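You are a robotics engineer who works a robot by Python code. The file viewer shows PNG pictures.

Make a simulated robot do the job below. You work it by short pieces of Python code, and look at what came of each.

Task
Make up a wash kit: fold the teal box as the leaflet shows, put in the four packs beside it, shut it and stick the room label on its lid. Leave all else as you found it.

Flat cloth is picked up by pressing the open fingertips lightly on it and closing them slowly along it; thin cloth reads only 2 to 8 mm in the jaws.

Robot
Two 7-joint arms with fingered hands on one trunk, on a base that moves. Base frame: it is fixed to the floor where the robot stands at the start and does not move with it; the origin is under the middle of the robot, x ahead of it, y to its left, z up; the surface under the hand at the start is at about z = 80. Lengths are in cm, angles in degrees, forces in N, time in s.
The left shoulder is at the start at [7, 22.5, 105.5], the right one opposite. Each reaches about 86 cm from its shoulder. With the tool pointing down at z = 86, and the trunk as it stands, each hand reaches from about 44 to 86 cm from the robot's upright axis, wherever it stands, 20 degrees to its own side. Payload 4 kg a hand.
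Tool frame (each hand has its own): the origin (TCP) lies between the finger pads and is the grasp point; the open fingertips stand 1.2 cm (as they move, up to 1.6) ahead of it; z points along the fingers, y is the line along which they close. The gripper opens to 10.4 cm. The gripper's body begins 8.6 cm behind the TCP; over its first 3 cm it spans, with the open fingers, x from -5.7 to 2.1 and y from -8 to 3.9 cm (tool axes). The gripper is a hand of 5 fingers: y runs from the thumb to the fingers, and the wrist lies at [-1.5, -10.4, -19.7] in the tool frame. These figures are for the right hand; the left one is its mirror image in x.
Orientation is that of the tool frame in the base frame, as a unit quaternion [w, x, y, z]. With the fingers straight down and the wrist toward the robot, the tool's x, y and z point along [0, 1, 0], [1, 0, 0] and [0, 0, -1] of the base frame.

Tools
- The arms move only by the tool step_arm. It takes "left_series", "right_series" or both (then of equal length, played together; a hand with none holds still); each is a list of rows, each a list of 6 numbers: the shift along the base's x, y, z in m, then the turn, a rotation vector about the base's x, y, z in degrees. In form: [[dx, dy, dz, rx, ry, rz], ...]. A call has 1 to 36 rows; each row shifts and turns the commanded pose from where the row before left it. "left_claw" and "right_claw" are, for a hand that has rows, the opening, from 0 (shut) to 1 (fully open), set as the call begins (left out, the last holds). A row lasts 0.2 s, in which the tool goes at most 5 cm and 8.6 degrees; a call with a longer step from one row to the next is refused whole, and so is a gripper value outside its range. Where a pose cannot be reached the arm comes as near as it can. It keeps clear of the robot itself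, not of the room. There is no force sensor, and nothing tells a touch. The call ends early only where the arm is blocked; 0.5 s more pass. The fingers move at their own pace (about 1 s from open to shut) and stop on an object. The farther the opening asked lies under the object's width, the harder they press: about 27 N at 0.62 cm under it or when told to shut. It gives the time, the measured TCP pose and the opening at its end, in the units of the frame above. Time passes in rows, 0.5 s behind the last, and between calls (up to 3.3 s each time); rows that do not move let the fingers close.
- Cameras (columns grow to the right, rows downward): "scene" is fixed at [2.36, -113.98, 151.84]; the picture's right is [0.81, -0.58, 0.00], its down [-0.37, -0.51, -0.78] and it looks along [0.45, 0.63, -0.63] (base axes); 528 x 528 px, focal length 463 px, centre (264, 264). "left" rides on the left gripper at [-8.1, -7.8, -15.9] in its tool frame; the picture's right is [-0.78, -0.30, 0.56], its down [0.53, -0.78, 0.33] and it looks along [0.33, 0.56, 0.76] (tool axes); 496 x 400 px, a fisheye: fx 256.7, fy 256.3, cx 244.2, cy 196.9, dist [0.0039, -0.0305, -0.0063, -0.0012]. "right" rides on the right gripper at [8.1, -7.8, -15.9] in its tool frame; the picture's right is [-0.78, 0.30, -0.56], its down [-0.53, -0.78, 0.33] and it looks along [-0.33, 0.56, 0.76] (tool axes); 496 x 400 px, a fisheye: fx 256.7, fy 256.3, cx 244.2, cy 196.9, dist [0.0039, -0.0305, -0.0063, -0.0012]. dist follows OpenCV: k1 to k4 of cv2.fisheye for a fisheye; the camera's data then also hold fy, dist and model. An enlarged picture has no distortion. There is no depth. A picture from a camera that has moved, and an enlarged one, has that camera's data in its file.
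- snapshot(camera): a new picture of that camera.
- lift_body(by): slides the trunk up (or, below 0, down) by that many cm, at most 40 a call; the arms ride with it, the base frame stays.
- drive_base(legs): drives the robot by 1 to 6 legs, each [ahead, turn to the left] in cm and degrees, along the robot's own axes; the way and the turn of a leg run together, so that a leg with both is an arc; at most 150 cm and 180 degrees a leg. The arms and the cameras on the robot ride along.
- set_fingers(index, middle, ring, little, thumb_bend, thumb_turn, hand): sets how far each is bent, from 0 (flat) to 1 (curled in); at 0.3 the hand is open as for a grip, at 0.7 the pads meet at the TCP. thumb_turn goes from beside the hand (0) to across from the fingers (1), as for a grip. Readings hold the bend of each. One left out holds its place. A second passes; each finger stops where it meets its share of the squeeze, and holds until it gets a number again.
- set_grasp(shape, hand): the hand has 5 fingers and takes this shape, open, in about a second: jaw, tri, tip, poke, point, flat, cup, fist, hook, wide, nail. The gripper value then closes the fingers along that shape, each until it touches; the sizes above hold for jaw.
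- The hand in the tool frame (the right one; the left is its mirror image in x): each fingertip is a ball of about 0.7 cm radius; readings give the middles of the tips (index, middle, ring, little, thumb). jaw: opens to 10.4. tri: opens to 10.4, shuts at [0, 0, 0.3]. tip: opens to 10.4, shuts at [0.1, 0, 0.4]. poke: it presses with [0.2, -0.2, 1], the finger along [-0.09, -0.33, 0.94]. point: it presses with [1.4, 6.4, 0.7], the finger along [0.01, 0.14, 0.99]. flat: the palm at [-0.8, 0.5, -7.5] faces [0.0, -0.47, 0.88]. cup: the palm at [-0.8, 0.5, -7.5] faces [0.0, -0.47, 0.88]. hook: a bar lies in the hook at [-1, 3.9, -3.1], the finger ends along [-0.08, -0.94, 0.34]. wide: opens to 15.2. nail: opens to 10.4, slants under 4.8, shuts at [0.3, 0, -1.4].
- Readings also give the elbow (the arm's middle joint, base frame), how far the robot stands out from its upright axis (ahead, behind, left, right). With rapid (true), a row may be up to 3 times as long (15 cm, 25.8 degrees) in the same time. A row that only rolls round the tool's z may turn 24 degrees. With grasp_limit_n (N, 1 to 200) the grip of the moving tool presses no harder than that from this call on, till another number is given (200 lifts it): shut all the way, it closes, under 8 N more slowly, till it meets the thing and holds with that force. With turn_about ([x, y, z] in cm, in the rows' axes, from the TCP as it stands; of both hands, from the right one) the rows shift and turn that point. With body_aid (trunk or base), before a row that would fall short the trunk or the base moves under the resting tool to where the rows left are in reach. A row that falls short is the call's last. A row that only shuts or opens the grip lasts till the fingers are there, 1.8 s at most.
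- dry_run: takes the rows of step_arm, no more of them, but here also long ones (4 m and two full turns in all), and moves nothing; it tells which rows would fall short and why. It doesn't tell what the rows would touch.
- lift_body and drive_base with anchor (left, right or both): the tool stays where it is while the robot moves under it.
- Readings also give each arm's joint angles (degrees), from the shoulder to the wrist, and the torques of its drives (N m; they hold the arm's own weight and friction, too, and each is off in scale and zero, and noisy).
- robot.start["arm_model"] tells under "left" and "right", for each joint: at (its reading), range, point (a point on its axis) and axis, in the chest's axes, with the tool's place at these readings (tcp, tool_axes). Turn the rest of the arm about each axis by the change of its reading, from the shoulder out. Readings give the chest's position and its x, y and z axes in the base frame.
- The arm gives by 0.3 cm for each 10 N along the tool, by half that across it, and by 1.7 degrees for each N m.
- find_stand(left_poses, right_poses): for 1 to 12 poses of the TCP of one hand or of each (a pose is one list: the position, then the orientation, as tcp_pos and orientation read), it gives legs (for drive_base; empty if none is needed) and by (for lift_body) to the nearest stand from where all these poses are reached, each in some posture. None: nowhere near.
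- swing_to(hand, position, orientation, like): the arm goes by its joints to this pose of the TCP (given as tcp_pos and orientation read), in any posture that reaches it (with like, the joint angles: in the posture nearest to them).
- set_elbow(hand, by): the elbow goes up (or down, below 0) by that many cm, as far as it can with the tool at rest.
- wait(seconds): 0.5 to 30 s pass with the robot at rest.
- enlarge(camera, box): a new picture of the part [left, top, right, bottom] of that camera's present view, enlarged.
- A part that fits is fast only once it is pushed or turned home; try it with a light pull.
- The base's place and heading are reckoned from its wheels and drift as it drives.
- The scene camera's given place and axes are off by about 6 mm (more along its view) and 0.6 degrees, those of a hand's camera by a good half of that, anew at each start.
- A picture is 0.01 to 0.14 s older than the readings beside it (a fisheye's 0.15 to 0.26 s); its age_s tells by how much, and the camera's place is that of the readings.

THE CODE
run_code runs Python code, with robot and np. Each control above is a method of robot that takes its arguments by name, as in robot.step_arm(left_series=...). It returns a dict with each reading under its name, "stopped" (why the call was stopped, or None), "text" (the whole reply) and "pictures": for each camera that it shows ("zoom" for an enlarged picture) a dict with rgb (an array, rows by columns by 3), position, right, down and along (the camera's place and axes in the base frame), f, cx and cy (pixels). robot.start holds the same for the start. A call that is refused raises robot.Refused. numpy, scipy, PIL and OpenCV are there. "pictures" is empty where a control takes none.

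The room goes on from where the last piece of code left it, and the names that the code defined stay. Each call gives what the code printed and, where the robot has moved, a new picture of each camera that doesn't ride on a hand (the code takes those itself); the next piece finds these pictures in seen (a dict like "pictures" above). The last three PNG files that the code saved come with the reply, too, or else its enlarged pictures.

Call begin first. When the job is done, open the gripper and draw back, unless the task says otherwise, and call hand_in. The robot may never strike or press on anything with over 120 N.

Request:
begin()

```text
The code runs in /workdir/runs/start0.
time_s: 0.0
left_tcp_pos: [48.12, 12.8, 104.31]
left_orientation: [0.0, 0.707, 0.707, 0.0]
left_grip_width: 10.37
left_shape: jaw
left_bend: [0.3, 0.3, 0.3, 0.3, 0.3, 0.97]
left_fingertips: [[-0.66, 5.87, 0.29], [1.09, 5.9, 0.43], [2.75, 6.0, -0.07], [4.34, 5.71, -1.93], [0.02, -5.98, 0.27]]
left_joint angles: [89.4, 34.5, -51.9, 117.5, 67.5, -115.2, 67.5]
left_joint torques: [10.83, -0.61, 7.97, -0.73, -0.8, 0.57, 0.04]
left_elbow: [34.99, 39.79, 106.77]
right_tcp_pos: [49.41, -34.35, 104.66]
right_orientation: [0.0, 0.707, 0.707, 0.0]
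right_grip_width: 10.38
right_shape: jaw
right_bend: [0.3, 0.3, 0.3, 0.3, 0.3, 0.97]
right_fingertips: [[0.53, 5.84, 0.28], [-1.15, 5.86, 0.36], [-2.82, 5.88, 0.07], [-4.31, 5.72, -1.89], [-0.05, -5.81, 0.2]]
right_joint angles: [75.0, 63.2, -33.0, 111.5, -107.0, 104.7, -145.0]
right_joint torques: [8.43, 1.46, 6.08, -0.69, -0.56, -0.68, 0.08]
right_elbow: [23.11, -51.4, 103.08]
trunk travel left (down, up): [-55.0, 39.0]
robot x, y, heading: [-0.27, -0.05, 0.1]
stands out: [57.0, 27.0, 47.6, 59.4]
chest position: [0.04, 0.0, 105.46]
chest axes: [[1.0, 0.0, -0.0002], [0.0, 1.0, 0.0001], [0.0002, -0.0001, 1.0]]
at 0 s; pictures: scene
```

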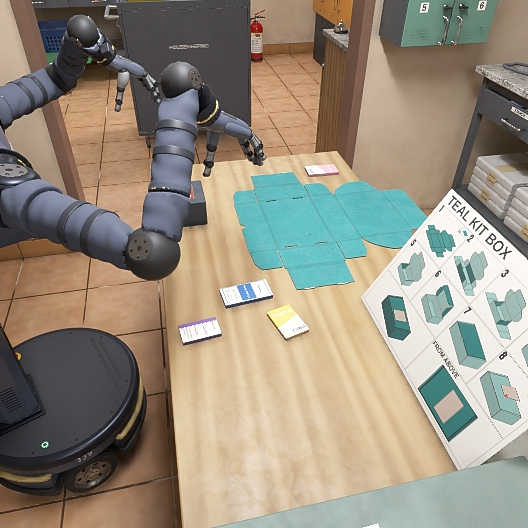

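```python
from PIL import Image
import cv2, time
def save(p,name,scale=1):
    a=p['rgb'] if isinstance(p,dict) else p
    im=Image.fromarray(np.asarray(a).astype(np.uint8))
    if scale!=1: im=im.resize((int(im.width*scale),int(im.height*scale)),Image.LANCZOS)
    im.save(name)
r=robot.enlarge(camera='scene',box=[350,180,528,358]); save(r['pictures']['zoom'],'a.png'); print(r['text']); print(r['pictures']['zoom']['rgb'].shape)
r=robot.enlarge(camera='scene',box=[370,310,528,468]); save(r['pictures']['zoom'],'b.png')
r=robot.enlarge(camera='scene',box=[170,130,430,390]); save(r['pictures']['zoom'],'c.png')
print(robot.start.keys())
print(robot.start['arm_model'])
```

```text
2.97 times; it has an f, cx and cy of its own
(528, 528, 3)
dict_keys(['stopped', 'text', 'time_s', 'left_tcp_pos', 'left_orientation', 'left_grip_width', 'left_shape', 'left_bend', 'left_fingertips', 'left_joint angles', 'left_joint torques', 'left_elbow', 'right_tcp_pos', 'right_orientation', 'right_grip_width', 'right_shape', 'right_bend', 'right_fingertips', 'right_joint angles', 'right_joint torques', 'right_elbow', 'trunk travel left (down, up)', 'robot x, y, heading', 'stands out', 'chest position', 'chest axes', 'pictures', 'arm_model'])
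{'left': {'at': [89.41, 34.47, -51.88, 117.46, 67.55, -115.17, 67.55], 'range': [[-66.0, 170.0], [-23.0, 147.0], [-147.0, 147.0], [2.0, 144.0], [-164.0, 164.0], [-115.0, 115.0], [-172.0, 172.0]], 'point': [[6.98, 15.51, 0.01], [6.98, 22.51, 0.01], [15.14, 28.11, -0.08], [35.09, 39.89, 0.95], [37.17, 32.0, 6.94], [37.6, 14.36, 18.48], [40.91, 14.36, 14.09]], 'axis': [[0.0, -1.0, 0.0001], [0.0101, 0.0001, 0.9999], [-0.8244, -0.5659, 0.0084], [0.3414, -0.509, -0.7902], [-0.0204, 0.8364, -0.5477], [-0.7381, -0.3821, -0.5561], [-0.6017, -0.0001, 0.7987]], 'slides': [False, False, False, False, False, False, False], 'tcp': [48.04, 12.87, -1.24], 'tool_axes': [[-0.0002, 1.0, 0.0], [1.0, 0.0002, -0.0001], [-0.0001, 0.0, -1.0]]}, 'right': {'at': [74.99, 63.16, -33.0, 111.46, -106.97, 104.73, -144.96], 'range': [[-66.0, 170.0], [-23.0, 147.0], [-147.0, 147.0], [2.0, 144.0], [-164.0, 164.0], [-115.0, 115.0], [-172.0, 172.0]], 'point': [[6.98, -15.49, 0.01], [6.98, -22.49, 0.01], [11.3, -31.33, -1.15], [22.75, -51.44, -2.47], [28.82, -47.42, 4.55], [38.92, -35.71, 18.88], [42.23, -35.71, 14.49]], 'axis': [[0.0, -1.0, 0.0001], [-0.2587, -0.0001, -0.9659], [0.4361, -0.8923, -0.1168], [-0.5819, -0.3786, 0.7197], [0.4792, 0.5553, 0.6797], [-0.4585, 0.8187, -0.3456], [0.6019, 0.0, -0.7986]], 'slides': [False, False, False, False, False, False, False], 'tcp': [49.37, -34.21, -0.85], 'tool_axes': [[-0.0001, 1.0, -0.0001], [1.0, 0.0001, 0.0001], [0.0001, -0.0001, -1.0]]}}
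at 0 s; pictures: a.png, b.png, c.png
```

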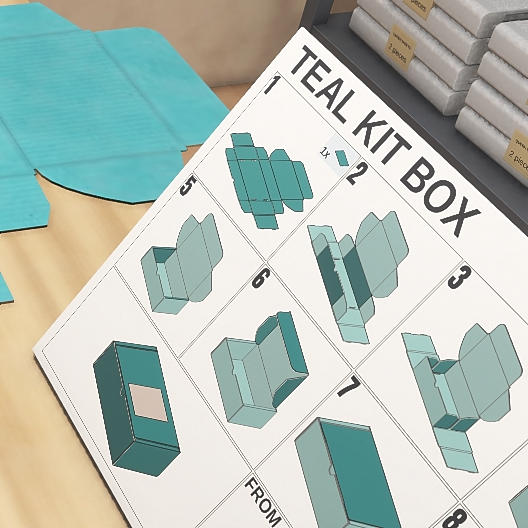

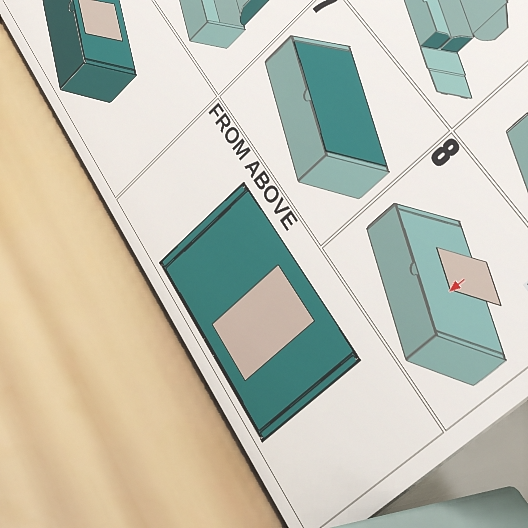

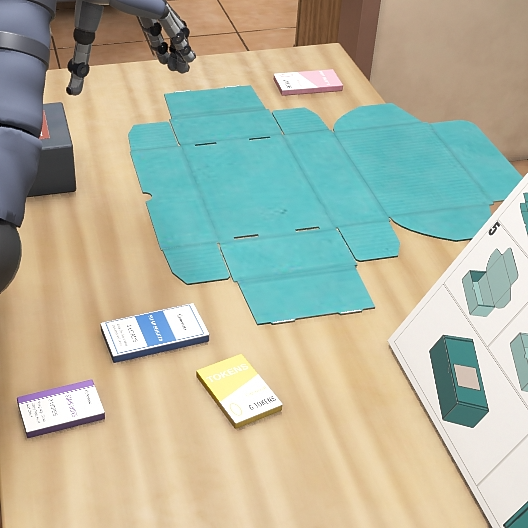

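```python
for c in ['left','right']:
    r=robot.snapshot(camera=c); p=r['pictures'][c]; save(p,c+'.png',2)
    print({k:v for k,v in p.items() if k!='rgb'})
p=robot.start['pictures']['scene'];print({k:v for k,v in p.items() if k!='rgb'})
r=robot.enlarge(camera='scene',box=[440,215,528,303]); save(r['pictures']['zoom'],'a.png');print({k:v for k,v in r['pictures']['zoom'].items() if k!='rgb'})
```

```text
{'position': array([ 40.22,   4.76, 120.12]), 'right': array([-0.2956, -0.7761, -0.5571]), 'down': array([-0.7765,  0.5349, -0.3331]), 'along': array([ 0.5565,  0.3341, -0.7607]), 'f': 256.7, 'cx': 244.2, 'cy': 196.9, 'fy': 256.3, 'dist': array([ 0.0039, -0.0305, -0.0063, -0.0012]), 'model': 'fisheye', 'age_s': 0.255}
{'position': array([ 41.48, -26.12, 120.61]), 'right': array([ 0.2969, -0.7759,  0.5565]), 'down': array([-0.776 , -0.5357, -0.3328]), 'along': array([ 0.5564, -0.3331, -0.7613]), 'f': 256.7, 'cx': 244.2, 'cy': 196.9, 'fy': 256.3, 'dist': array([ 0.0039, -0.0305, -0.0063, -0.0012]), 'model': 'fisheye', 'age_s': 0.22}
{'position': array([   2.36, -113.98,  151.84]), 'right': array([ 0.8147, -0.5799,  0.    ]), 'down': array([-0.3659, -0.5141, -0.7758]), 'along': array([ 0.4499,  0.632 , -0.631 ]), 'f': 462.6, 'cx': 264.0, 'cy': 264.0, 'age_s': 0.027}
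{'position': array([   2.36, -113.98,  151.84]), 'right': array([ 0.8147, -0.5799,  0.    ]), 'down': array([-0.3659, -0.5141, -0.7758]), 'along': array([ 0.4499,  0.632 , -0.631 ]), 'f': 2775.7, 'cx': -1056.0, 'cy': 294.0, 'age_s': 0.027}
at 0 s; pictures: left.png, right.png, a.png
```

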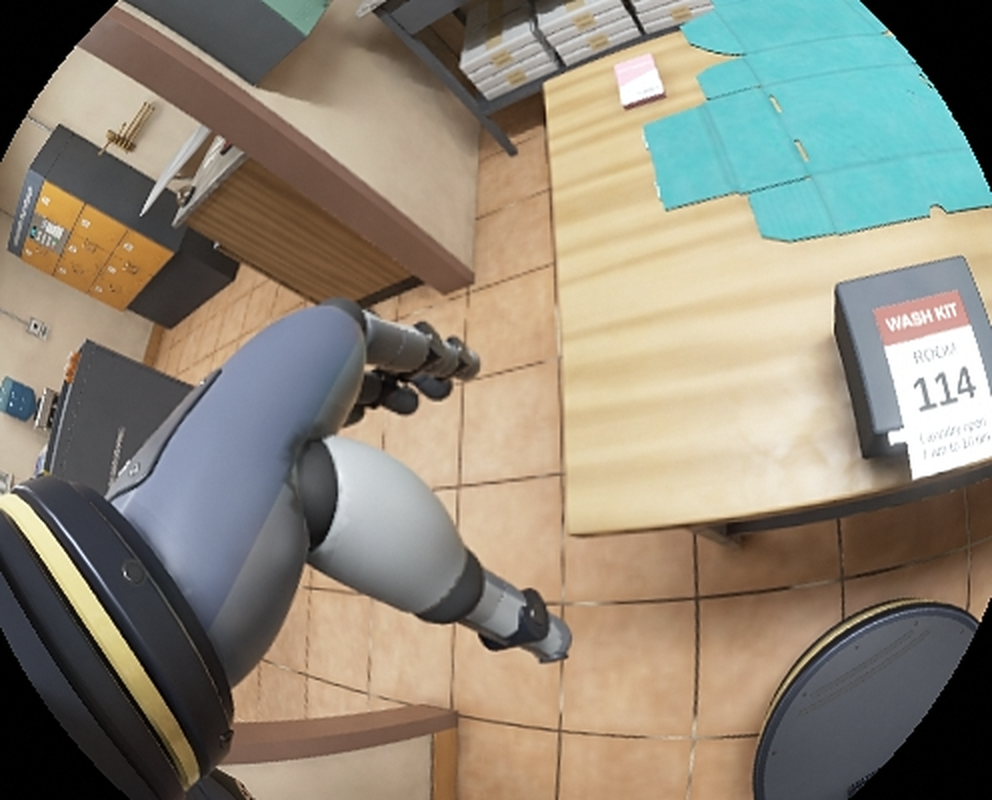

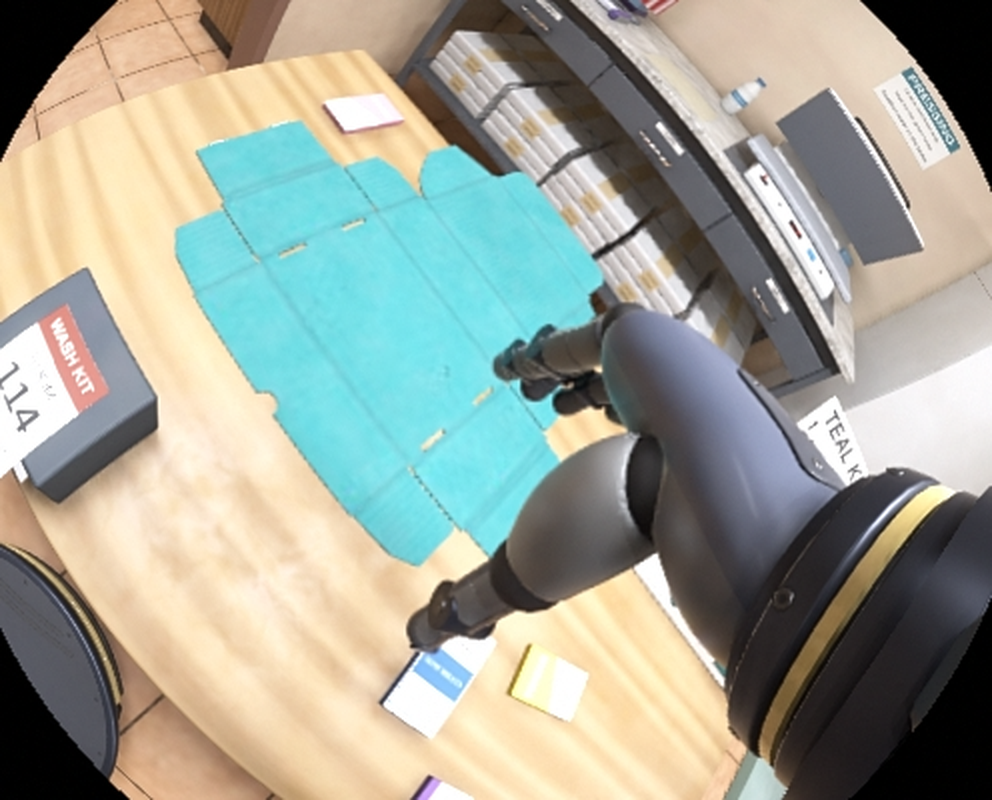

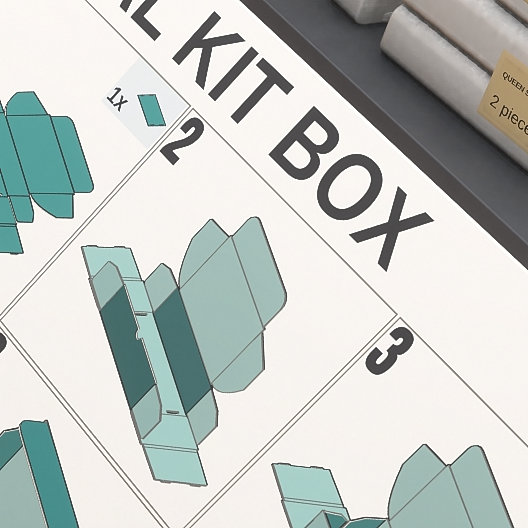

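```python
from scipy.spatial.transform import Rotation as Rot
from PIL import ImageDraw
def proj(p,P):
    P=np.atleast_2d(np.asarray(P,float)); d=P-p['position']
    x=d@p['right']; y=d@p['down']; z=d@p['along']
    if p.get('model')=='fisheye':
        r=np.hypot(x,y); th=np.arctan2(r,z); k=p['dist']
        td=th*(1+k[0]*th**2+k[1]*th**4+k[2]*th**6+k[3]*th**8)
        s=td/np.maximum(r,1e-9)
        u=p['f']*x*s+p['cx']; v=p['fy']*y*s+p['cy']
        u[th>1.35]=-1000
        return np.stack([u,v],1)
    u=p['f']*x/z+p['cx']; v=p['f']*y/z+p['cy']; u[z<=0]=-1000
    return np.stack([u,v],1)
def ray(p,u,v):
    if p.get('model')=='fisheye':
        a=(u-p['cx'])/p['f']; b=(v-p['cy'])/p['fy']; td=np.hypot(a,b); k=p['dist']; th=td
        for i in range(30): th=td/(1+k[0]*th**2+k[1]*th**4+k[2]*th**6+k[3]*th**8)
        s=np.sin(th)/max(td,1e-9); d=a*s*p['right']+b*s*p['down']+np.cos(th)*p['along']
    else:
        d=(u-p['cx'])/p['f']*p['right']+(v-p['cy'])/p['f']*p['down']+p['along']
    return d/np.linalg.norm(d)
def hit(p,u,v,z=80):
    d=ray(p,u,v); t=(z-p['position'][2])/d[2]; return p['position']+t*d
def tri(obs):
    A=np.zeros((3,3)); b=np.zeros(3)
    for p,u,v in obs:
        d=ray(p,u,v); M=np.eye(3)-np.outer(d,d); A+=M; b+=M@p['position']
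    X=np.linalg.solve(A,b)
    return X,[float(np.linalg.norm(np.cross(X-p['position'],ray(p,u,v)))) for p,u,v in obs]
def ortho(p,x0,x1,y0,y1,z=80,s=12,grid=5,name=None):
    # picture: up = +x, left = +y
    W=int((y1-y0)*s); H=int((x1-x0)*s)
    yy=y1-(np.arange(W)+.5)/s; xx=x1-(np.arange(H)+.5)/s
    X,Y=np.meshgrid(xx,yy,indexing='ij')
    uv=proj(p,np.stack([X.ravel(),Y.ravel(),np.full(X.size,z)],1)).astype(np.float32)-0.5
    o=cv2.remap(np.asarray(p['rgb']).astype(np.uint8),uv[:,0].reshape(H,W),uv[:,1].reshape(H,W),cv2.INTER_CUBIC)
    im=Image.fromarray(o)
    if grid:
        d=ImageDraw.Draw(im)
        gx=np.arange(np.ceil(x0/grid)*grid,x1,grid); gy=np.arange(np.ceil(y0/grid)*grid,y1,grid)
        for x in gx:
            d.text((2,(x1-x)*s-5),'%g'%x,fill=(255,0,0))
            for y in gy:
                u=(y1-y)*s; v=(x1-x)*s
                d.line([u-3,v,u+3,v],fill=(255,0,0)); d.line([u,v-3,u,v+3],fill=(255,0,0))
        for y in gy: d.text(((y1-y)*s-8,2),'%g'%y,fill=(255,0,0))
    if name: im.save(name)
    return im
def zoom(c,box): return robot.enlarge(camera=c,box=[int(b) for b in box])['pictures']['zoom']
def snap(c): return robot.snapshot(camera=c)['pictures'][c]
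z=zoom('scene',[170,130,440,400])
ortho(z,25,100,-75,15,name='a.png')
pr=snap('right'); ortho(pr,25,100,-75,15,name='b.png')
pl=snap('left'); ortho(pl,25,100,-75,15,name='c.png')
```

```text
at 0 s; pictures: a.png, b.png, c.png
```

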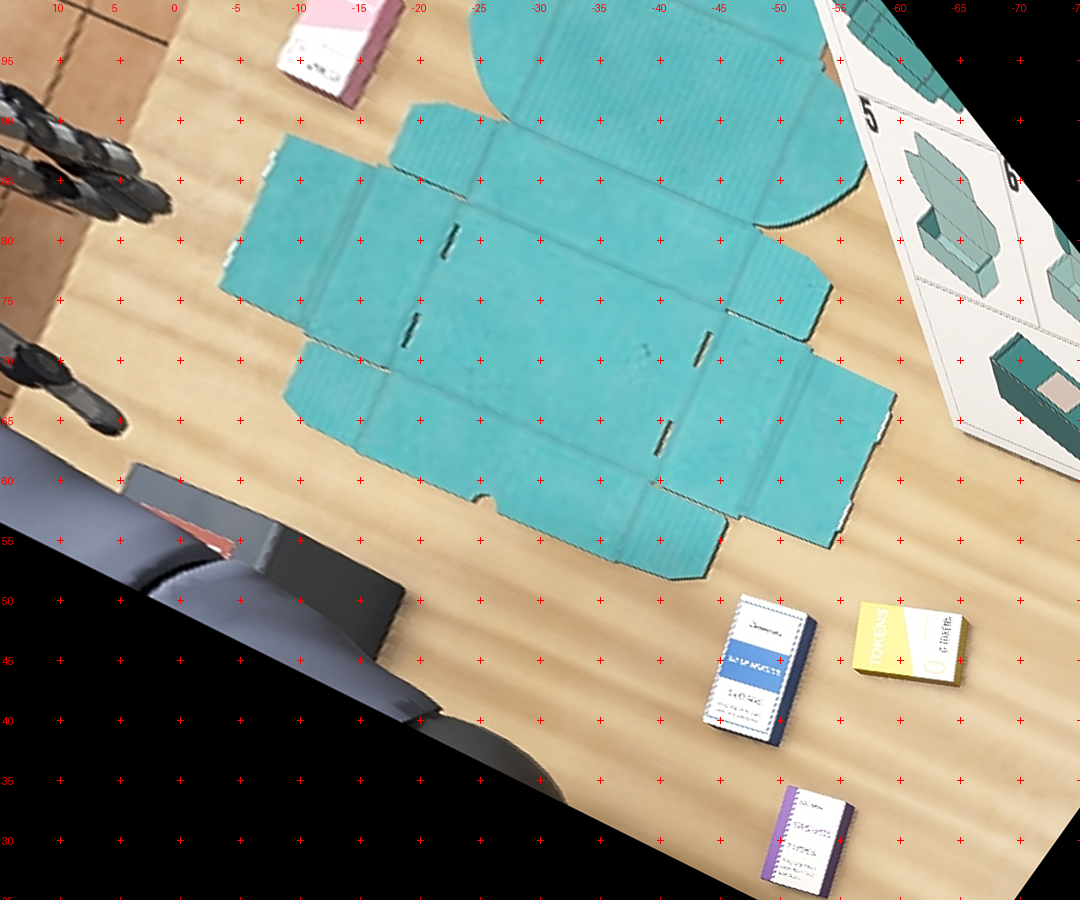

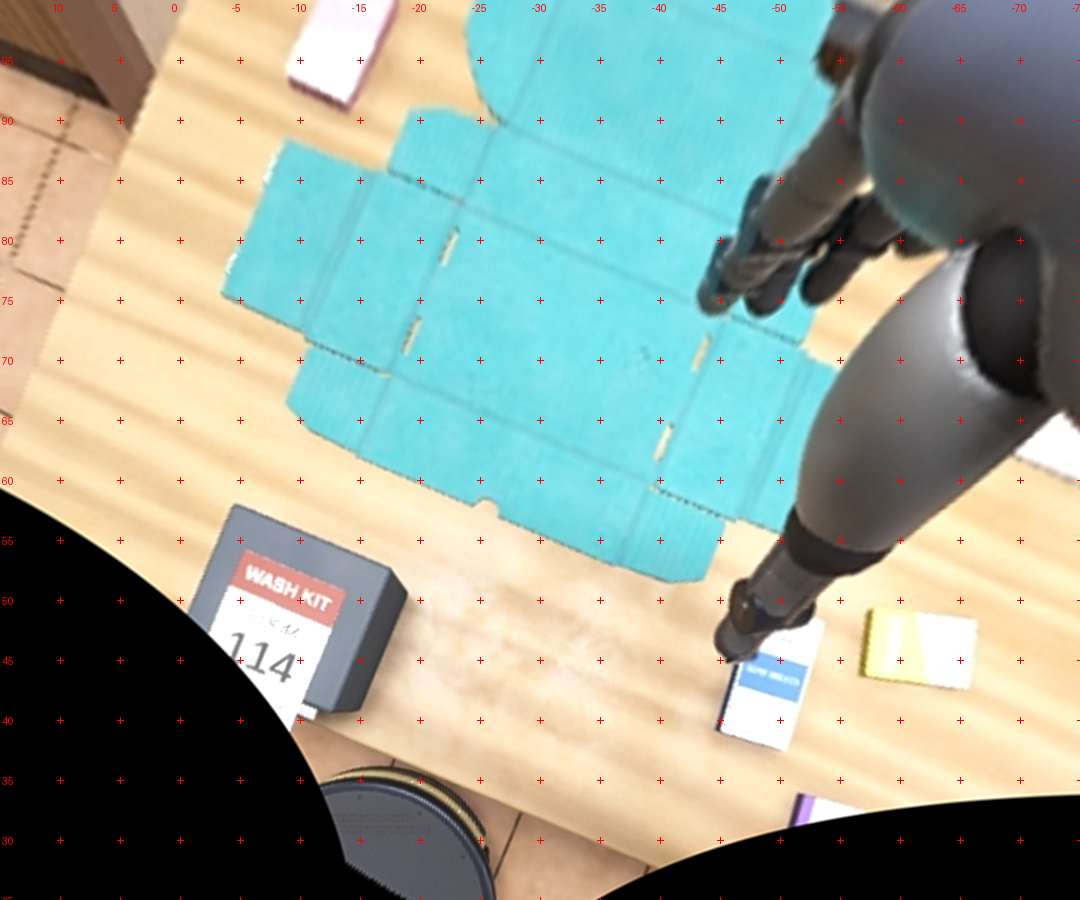

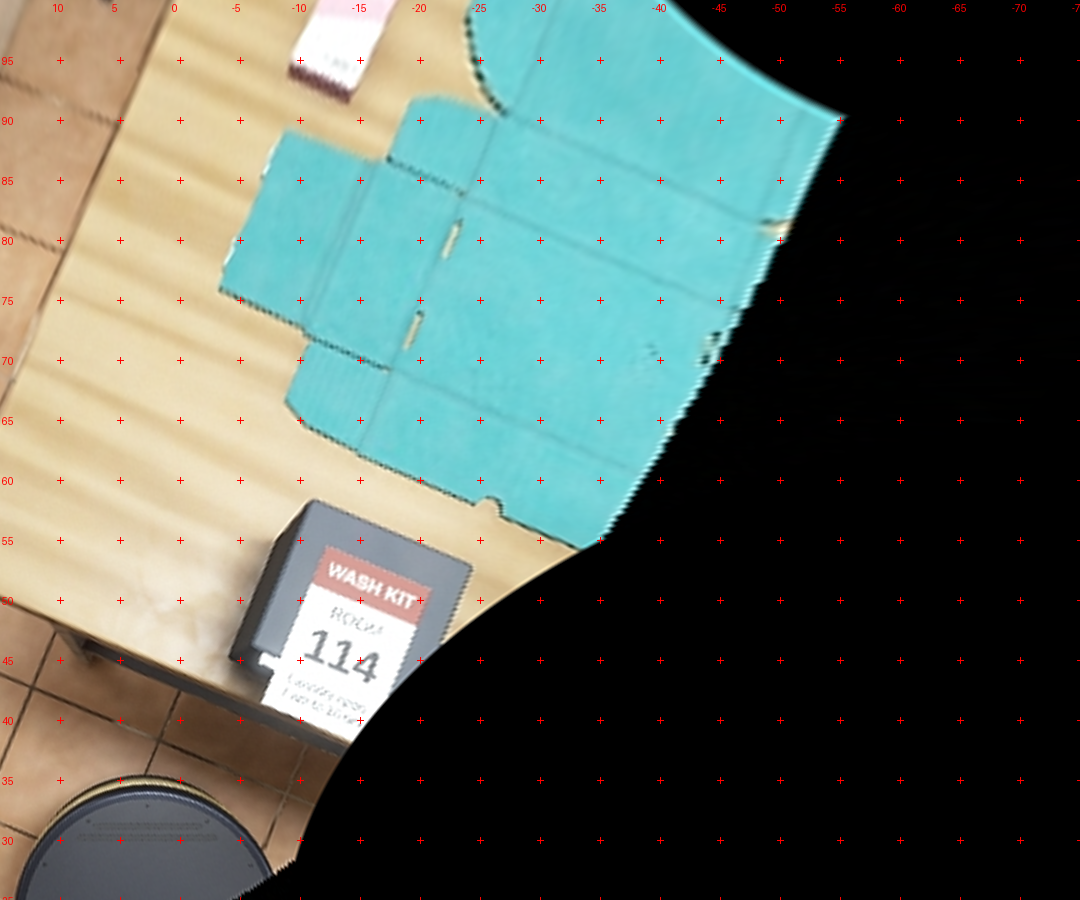

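```python
S={'r':robot.start}
def Rq(q): return Rot.from_quat([q[1],q[2],q[3],q[0]])
def qR(R): q=R.as_quat(); return [float(q[3]),float(q[0]),float(q[1]),float(q[2])]
def upd(r):
    if 'left_tcp_pos' in r: S['r']=r
    if r.get('stopped'): print('STOPPED:',r['stopped'])
    return r
def pose(h): r=S['r']; return np.array(r[h+'_tcp_pos'],float),Rq(r[h+'_orientation'])
R0=Rq([0,.70710678,.70710678,0])
def Rz(a): return Rot.from_euler('z',a,degrees=True)
def Ry(a): return Rot.from_euler('y',a,degrees=True)
def Rx(a): return Rot.from_euler('x',a,degrees=True)
def rows_between(p0,Ra,p1,Rb,n):
    rv=(Rb*Ra.inv()).as_rotvec(degrees=True)/n; d=(np.asarray(p1)-p0)/100/n
    return [[*map(float,d),*map(float,rv)] for i in range(n)]
def nrows(p0,Ra,p1,Rb,step,ang):
    return max(1,int(np.ceil(np.linalg.norm(np.asarray(p1)-p0)/step)),int(np.ceil(np.degrees((Rb*Ra.inv()).magnitude())/ang)))
print(hit(robot.start['pictures']['scene'],458,470), hit(robot.start['pictures']['scene'],362,299))
p0,Ra=pose('right'); p1=np.array([42,-78,108.]); Rb=Rz(-40)*Ry(-15)*R0
n=nrows(p0,Ra,p1,Rb,4,7); rows=rows_between(p0,Ra,p1,Rb,n)
print(robot.dry_run(right_series=rows)['text'])
```

```text
[  48.60832817 -102.21785348   80.        ] [ 64.31617045 -64.99751656  80.        ]
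every row is in reach
right fingertips at the last pose, as now bent (base frame): [[46.7, -81.1, 109.2], [45.7, -82.5, 109.1], [44.5, -83.7, 109.5], [43.0, -84.4, 111.3], [37.6, -74.3, 106.3]]
at 0 s; pictures: scene
```

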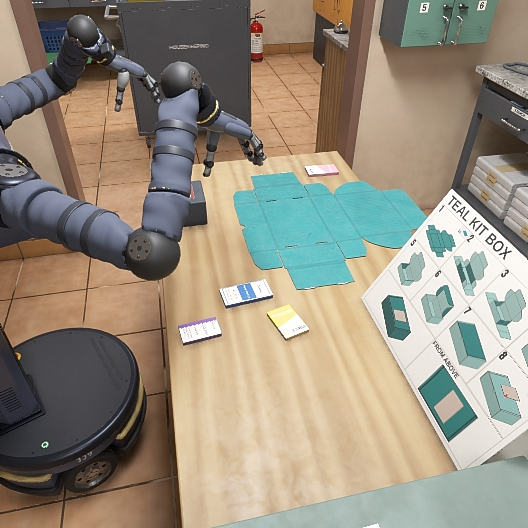

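```python
r=upd(robot.step_arm(right_series=rows)); print(r['text'])
pr=snap('right'); save(pr,'a.png',2)
```

```text
time_s: 3.0
left_tcp_pos: [48.13, 12.82, 104.29]
left_orientation: [0.0, 0.707, 0.707, 0.0]
left_grip_width: 10.37
left_shape: jaw
left_bend: [0.3, 0.3, 0.3, 0.3, 0.3, 0.97]
left_fingertips: [[-0.66, 5.87, 0.29], [1.09, 5.9, 0.43], [2.75, 6.0, -0.07], [4.34, 5.71, -1.93], [0.02, -5.98, 0.27]]
left_joint angles: [89.7, 34.3, -51.8, 117.2, 67.7, -115.3, 67.4]
left_joint torques: [11.01, -1.25, 7.94, -0.88, -0.72, 0.56, -0.01]
left_elbow: [35.14, 39.97, 106.06]
right_tcp_pos: [41.81, -77.82, 107.95]
right_orientation: [0.117, 0.899, 0.419, 0.054]
right_grip_width: 10.38
right_shape: jaw
right_bend: [0.3, 0.3, 0.3, 0.3, 0.3, 0.97]
right_fingertips: [[0.53, 5.84, 0.28], [-1.15, 5.86, 0.36], [-2.82, 5.88, 0.07], [-4.31, 5.72, -1.89], [-0.05, -5.81, 0.2]]
right_joint angles: [60.6, 92.1, -23.0, 68.1, -114.6, 74.0, -170.0]
right_joint torques: [3.29, 6.19, 6.09, 1.22, -0.3, -1.11, 0.11]
right_elbow: [7.38, -55.71, 107.1]
right joints allow a turn about the tool's z of: [110.0, 0.0]
trunk travel left (down, up): [-55.0, 39.0]
robot x, y, heading: [-0.27, -0.05, 0.1]
stands out: [55.7, 27.0, 47.5, 85.5]
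chest position: [-0.0, 0.11, 105.35]
chest axes: [[1.0, 0.0, 0.0], [0.0, 1.0, -0.0002], [0.0, 0.0002, 1.0]]
at 3 s; pictures: scene, a.png
```

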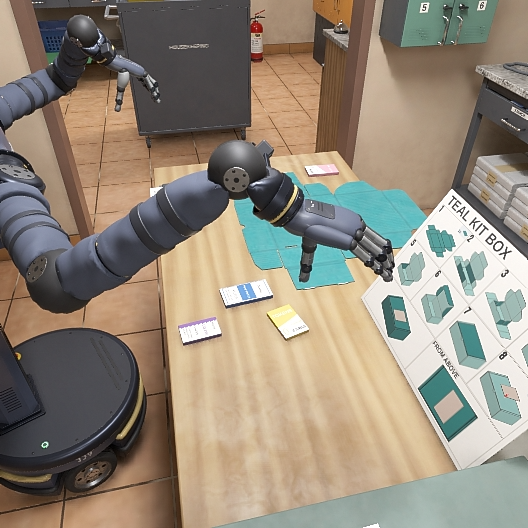

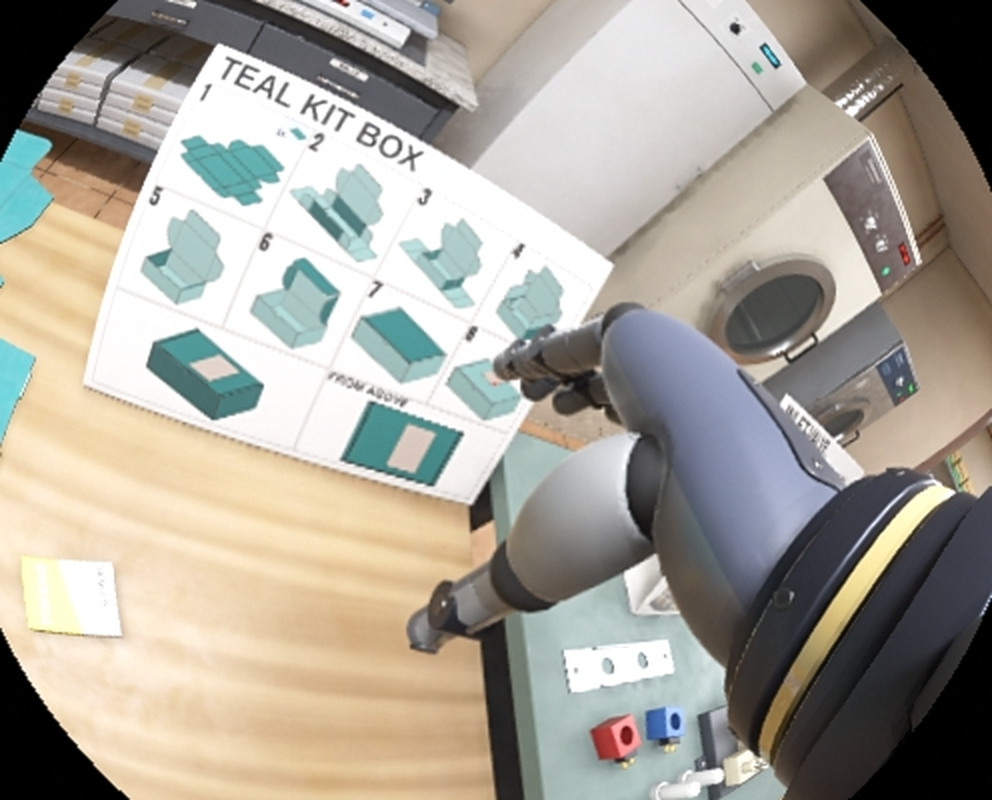

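```python
def sheet(ims,cols,name):
    ims=[Image.fromarray(np.asarray(i['rgb']).astype(np.uint8)) if isinstance(i,dict) else i for i in ims]
    w=max(i.width for i in ims); h=max(i.height for i in ims); rws=(len(ims)+cols-1)//cols
    o=Image.new('RGB',(w*cols,h*rws))
    for k,i in enumerate(ims): o.paste(i,((k%cols)*w,(k//cols)*h))
    o.save(name)
def zc(c,u,v,h): return zoom(c,[u-h,v-h,u+h,v+h])
sheet([zc('right',116,80,38),zc('right',170,104,38),zc('right',222,128,35),zc('right',265,150,33)],2,'a.png')
sheet([zc('right',92,128,35),zc('right',147,150,35),zc('right',198,172,35),zc('right',240,192,33)],2,'b.png')
sheet([zc('scene',412,268,26),zc('scene',437,303,28),zc('scene',505,313,23),zc('scene',466,345,30)],2,'c.png')
```

```text
at 3 s; pictures: a.png, b.png, c.png
```

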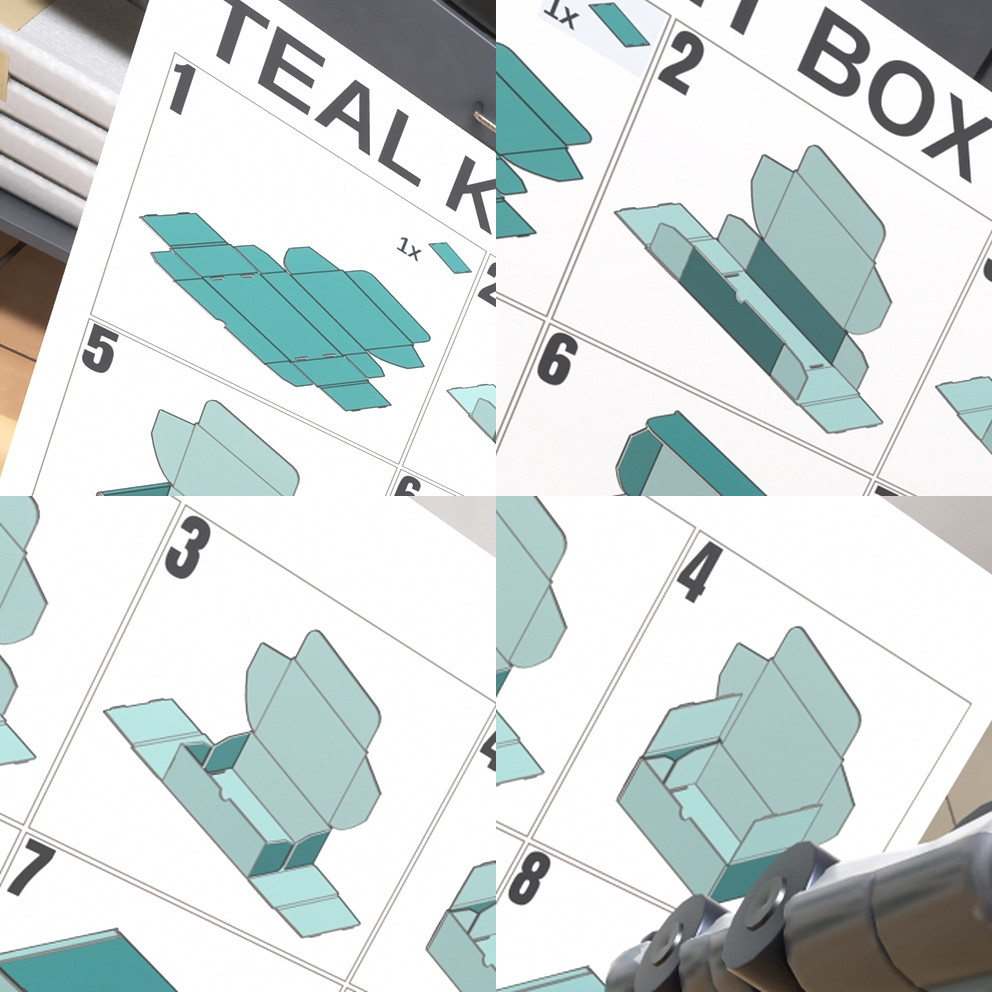

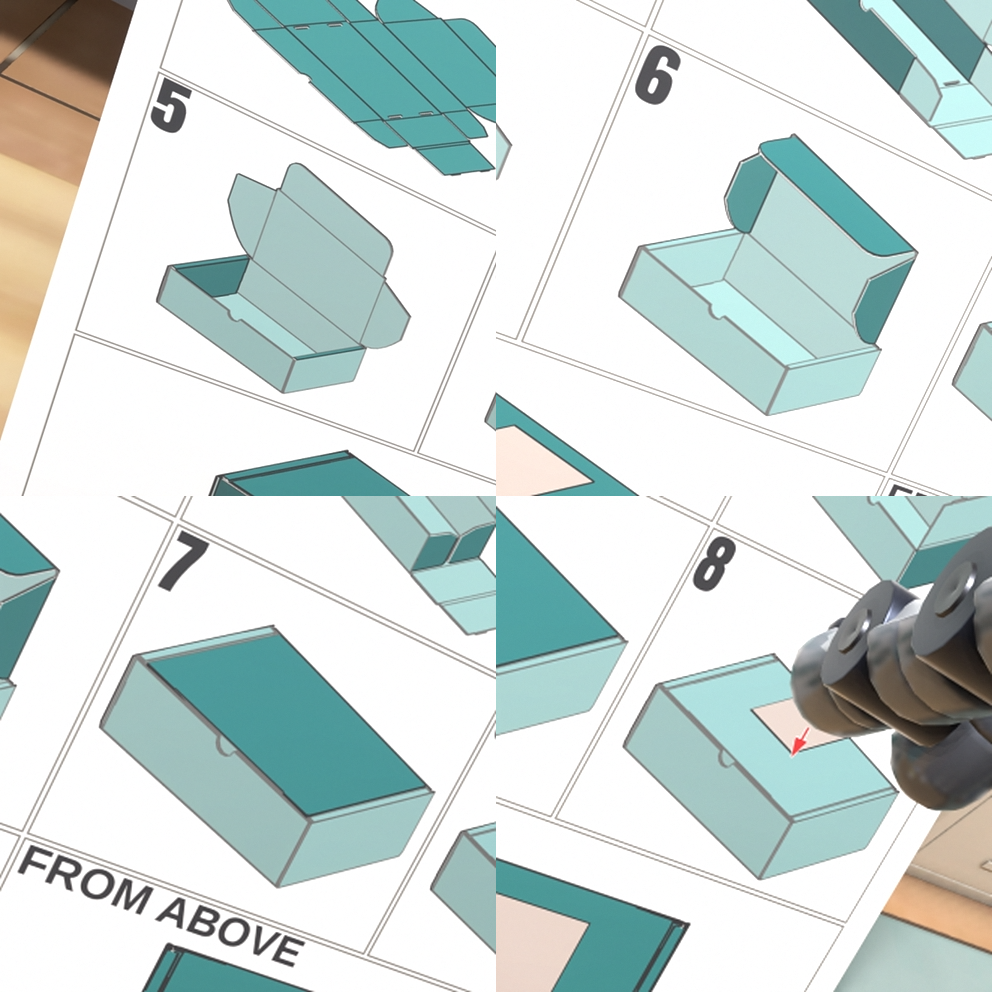

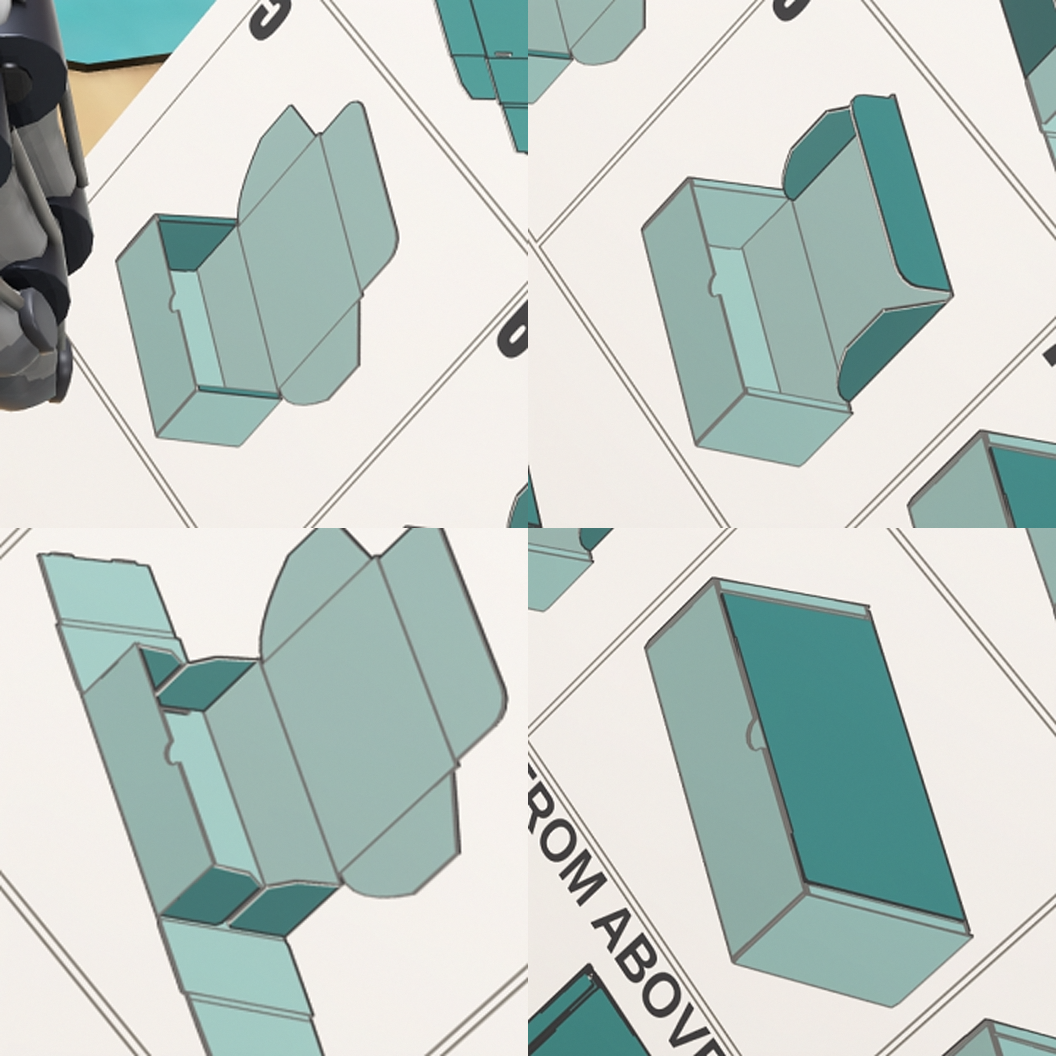

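```python
A=-22.5
def toB(P): return Rz(A).apply(np.asarray(P,float))
def toT(P): return Rz(-A).apply(np.asarray(P,float))
def camT(p):
    q=dict(p)
    for k in ['position','right','down','along']: q[k]=toT(p[k])
    return q
z=camT(zoom('scene',[222,120,442,340]))
ortho(z,35,125,-50,45,s=11,name='a.png')
sheet([zoom('scene',[228,165,316,253]),zoom('scene',[300,155,388,243]),zoom('scene',[345,170,433,258]),zoom('scene',[285,215,373,303])],2,'b.png')
sheet([zoom('left',[400,120,496,250]),zoom('left',[310,20,430,130])],2,'c.png')
```

```text
at 3 s; pictures: a.png, b.png, c.png
```

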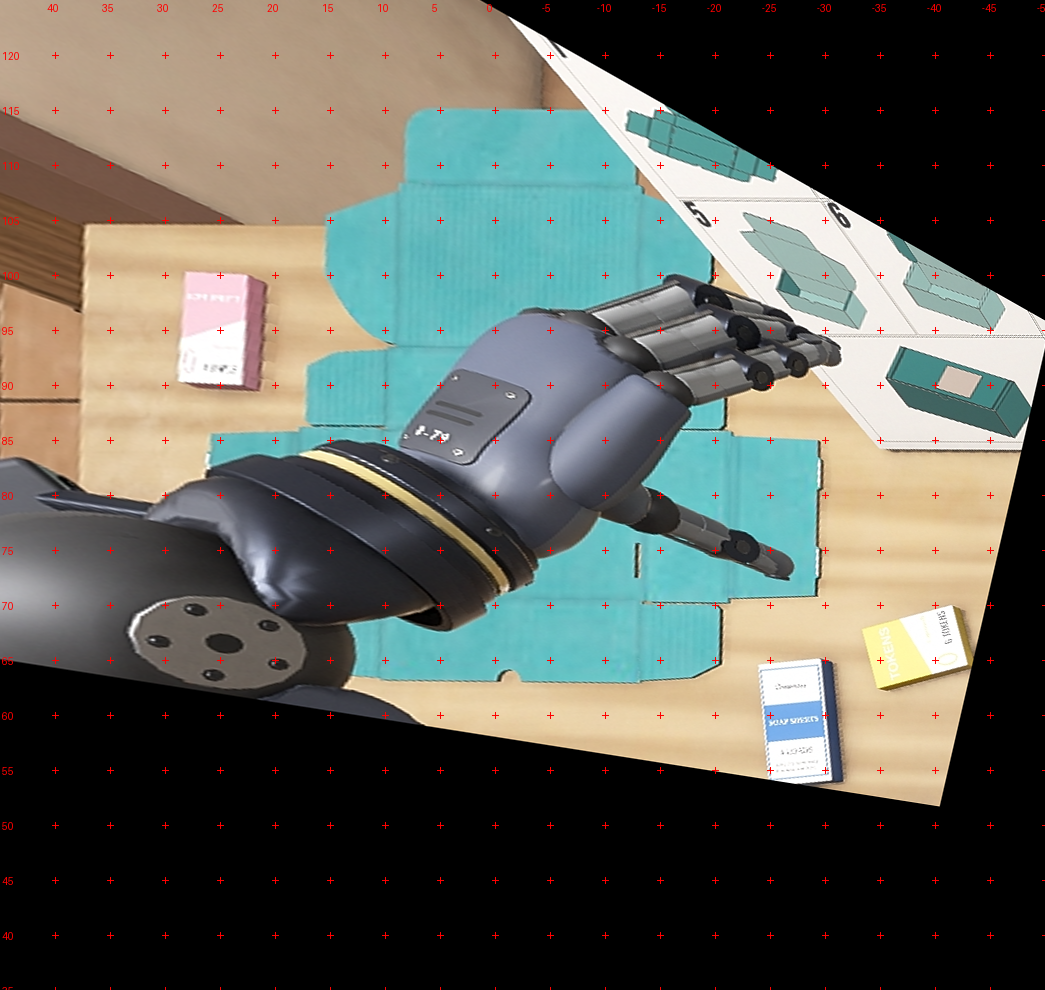

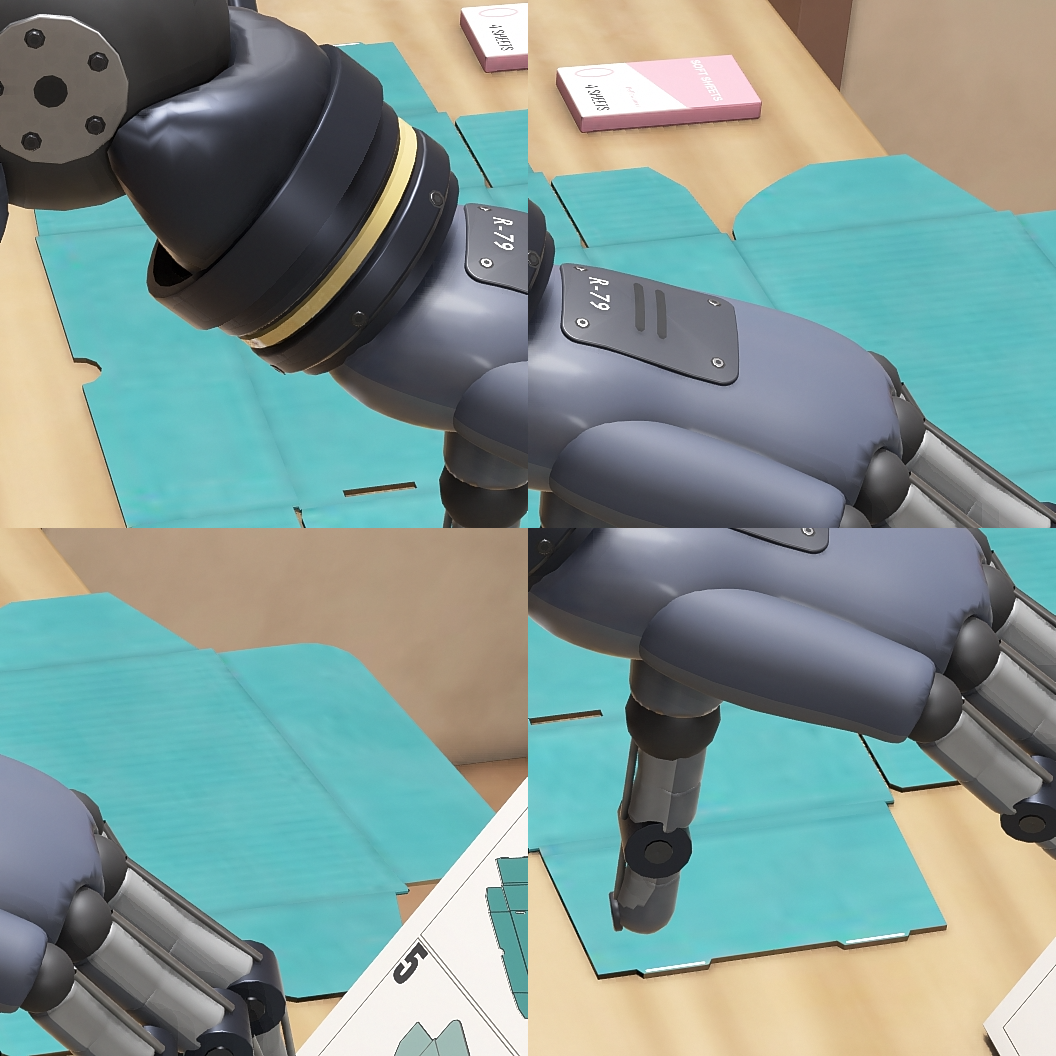

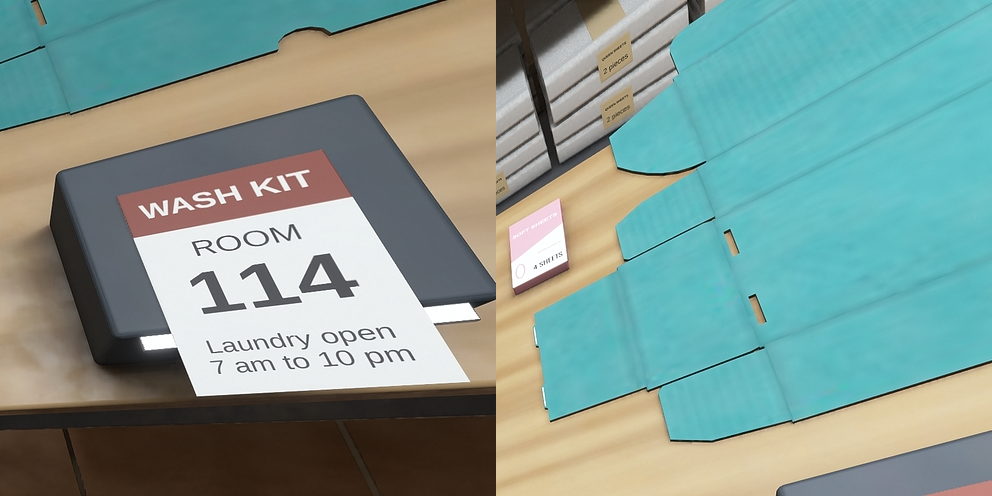

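```python
def poseT(h):
    p,R=pose(h); return toT(p),Rz(-A)*R
CMD={h:pose(h) for h in ['left','right']}
def sync(h=None):
    for k in ([h] if h else ['left','right']): CMD[k]=pose(k)
def brief(hs=('left','right')):
    r=S['r']
    for h in hs:
        p,R=poseT(h); e=(R*R0.inv()).as_euler('ZYX',degrees=True)
        print(h[0].upper(),'pos',np.round(p,2),'ypr',np.round(e,1),'w',r[h+'_grip_width'],'j',np.round(r[h+'_joint angles']).astype(int).tolist(),'elb',np.round(toT(r[h+'_elbow'])).tolist())
def O(y=0,p=0,r=0): return Rot.from_euler('ZYX',[y,p,r],degrees=True)*R0
p0,Ra=pose('right'); p1=np.array([49.4,-34.35,106]); Rb=R0
rows=rows_between(p0,Ra,p1,Rb,nrows(p0,Ra,p1,Rb,4,7))
r=upd(robot.step_arm(right_series=rows)); brief()
z=camT(zoom('scene',[222,120,442,340]))
ortho(z,55,120,-35,30,z=80.15,s=16,name='a.png')
pr=camT(zoom('right',[70,30,320,300])); ortho(pr,55,120,-35,30,z=80.15,s=16,name='b.png')
```

```text
L pos [ 39.56  30.25 104.27] ypr [22.5  0.   0. ] w 10.37 j [89, 35, -52, 118, 67, -115, 68] elb [17.0, 50.0, 107.0]
R pos [ 58.82 -12.82 106.  ] ypr [22.8 -0.2 -0.1] w 10.38 j [80, 65, -38, 110, -105, 103, -145] elb [40.0, -39.0, 105.0]
at 6 s; pictures: scene, a.png, b.png
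```

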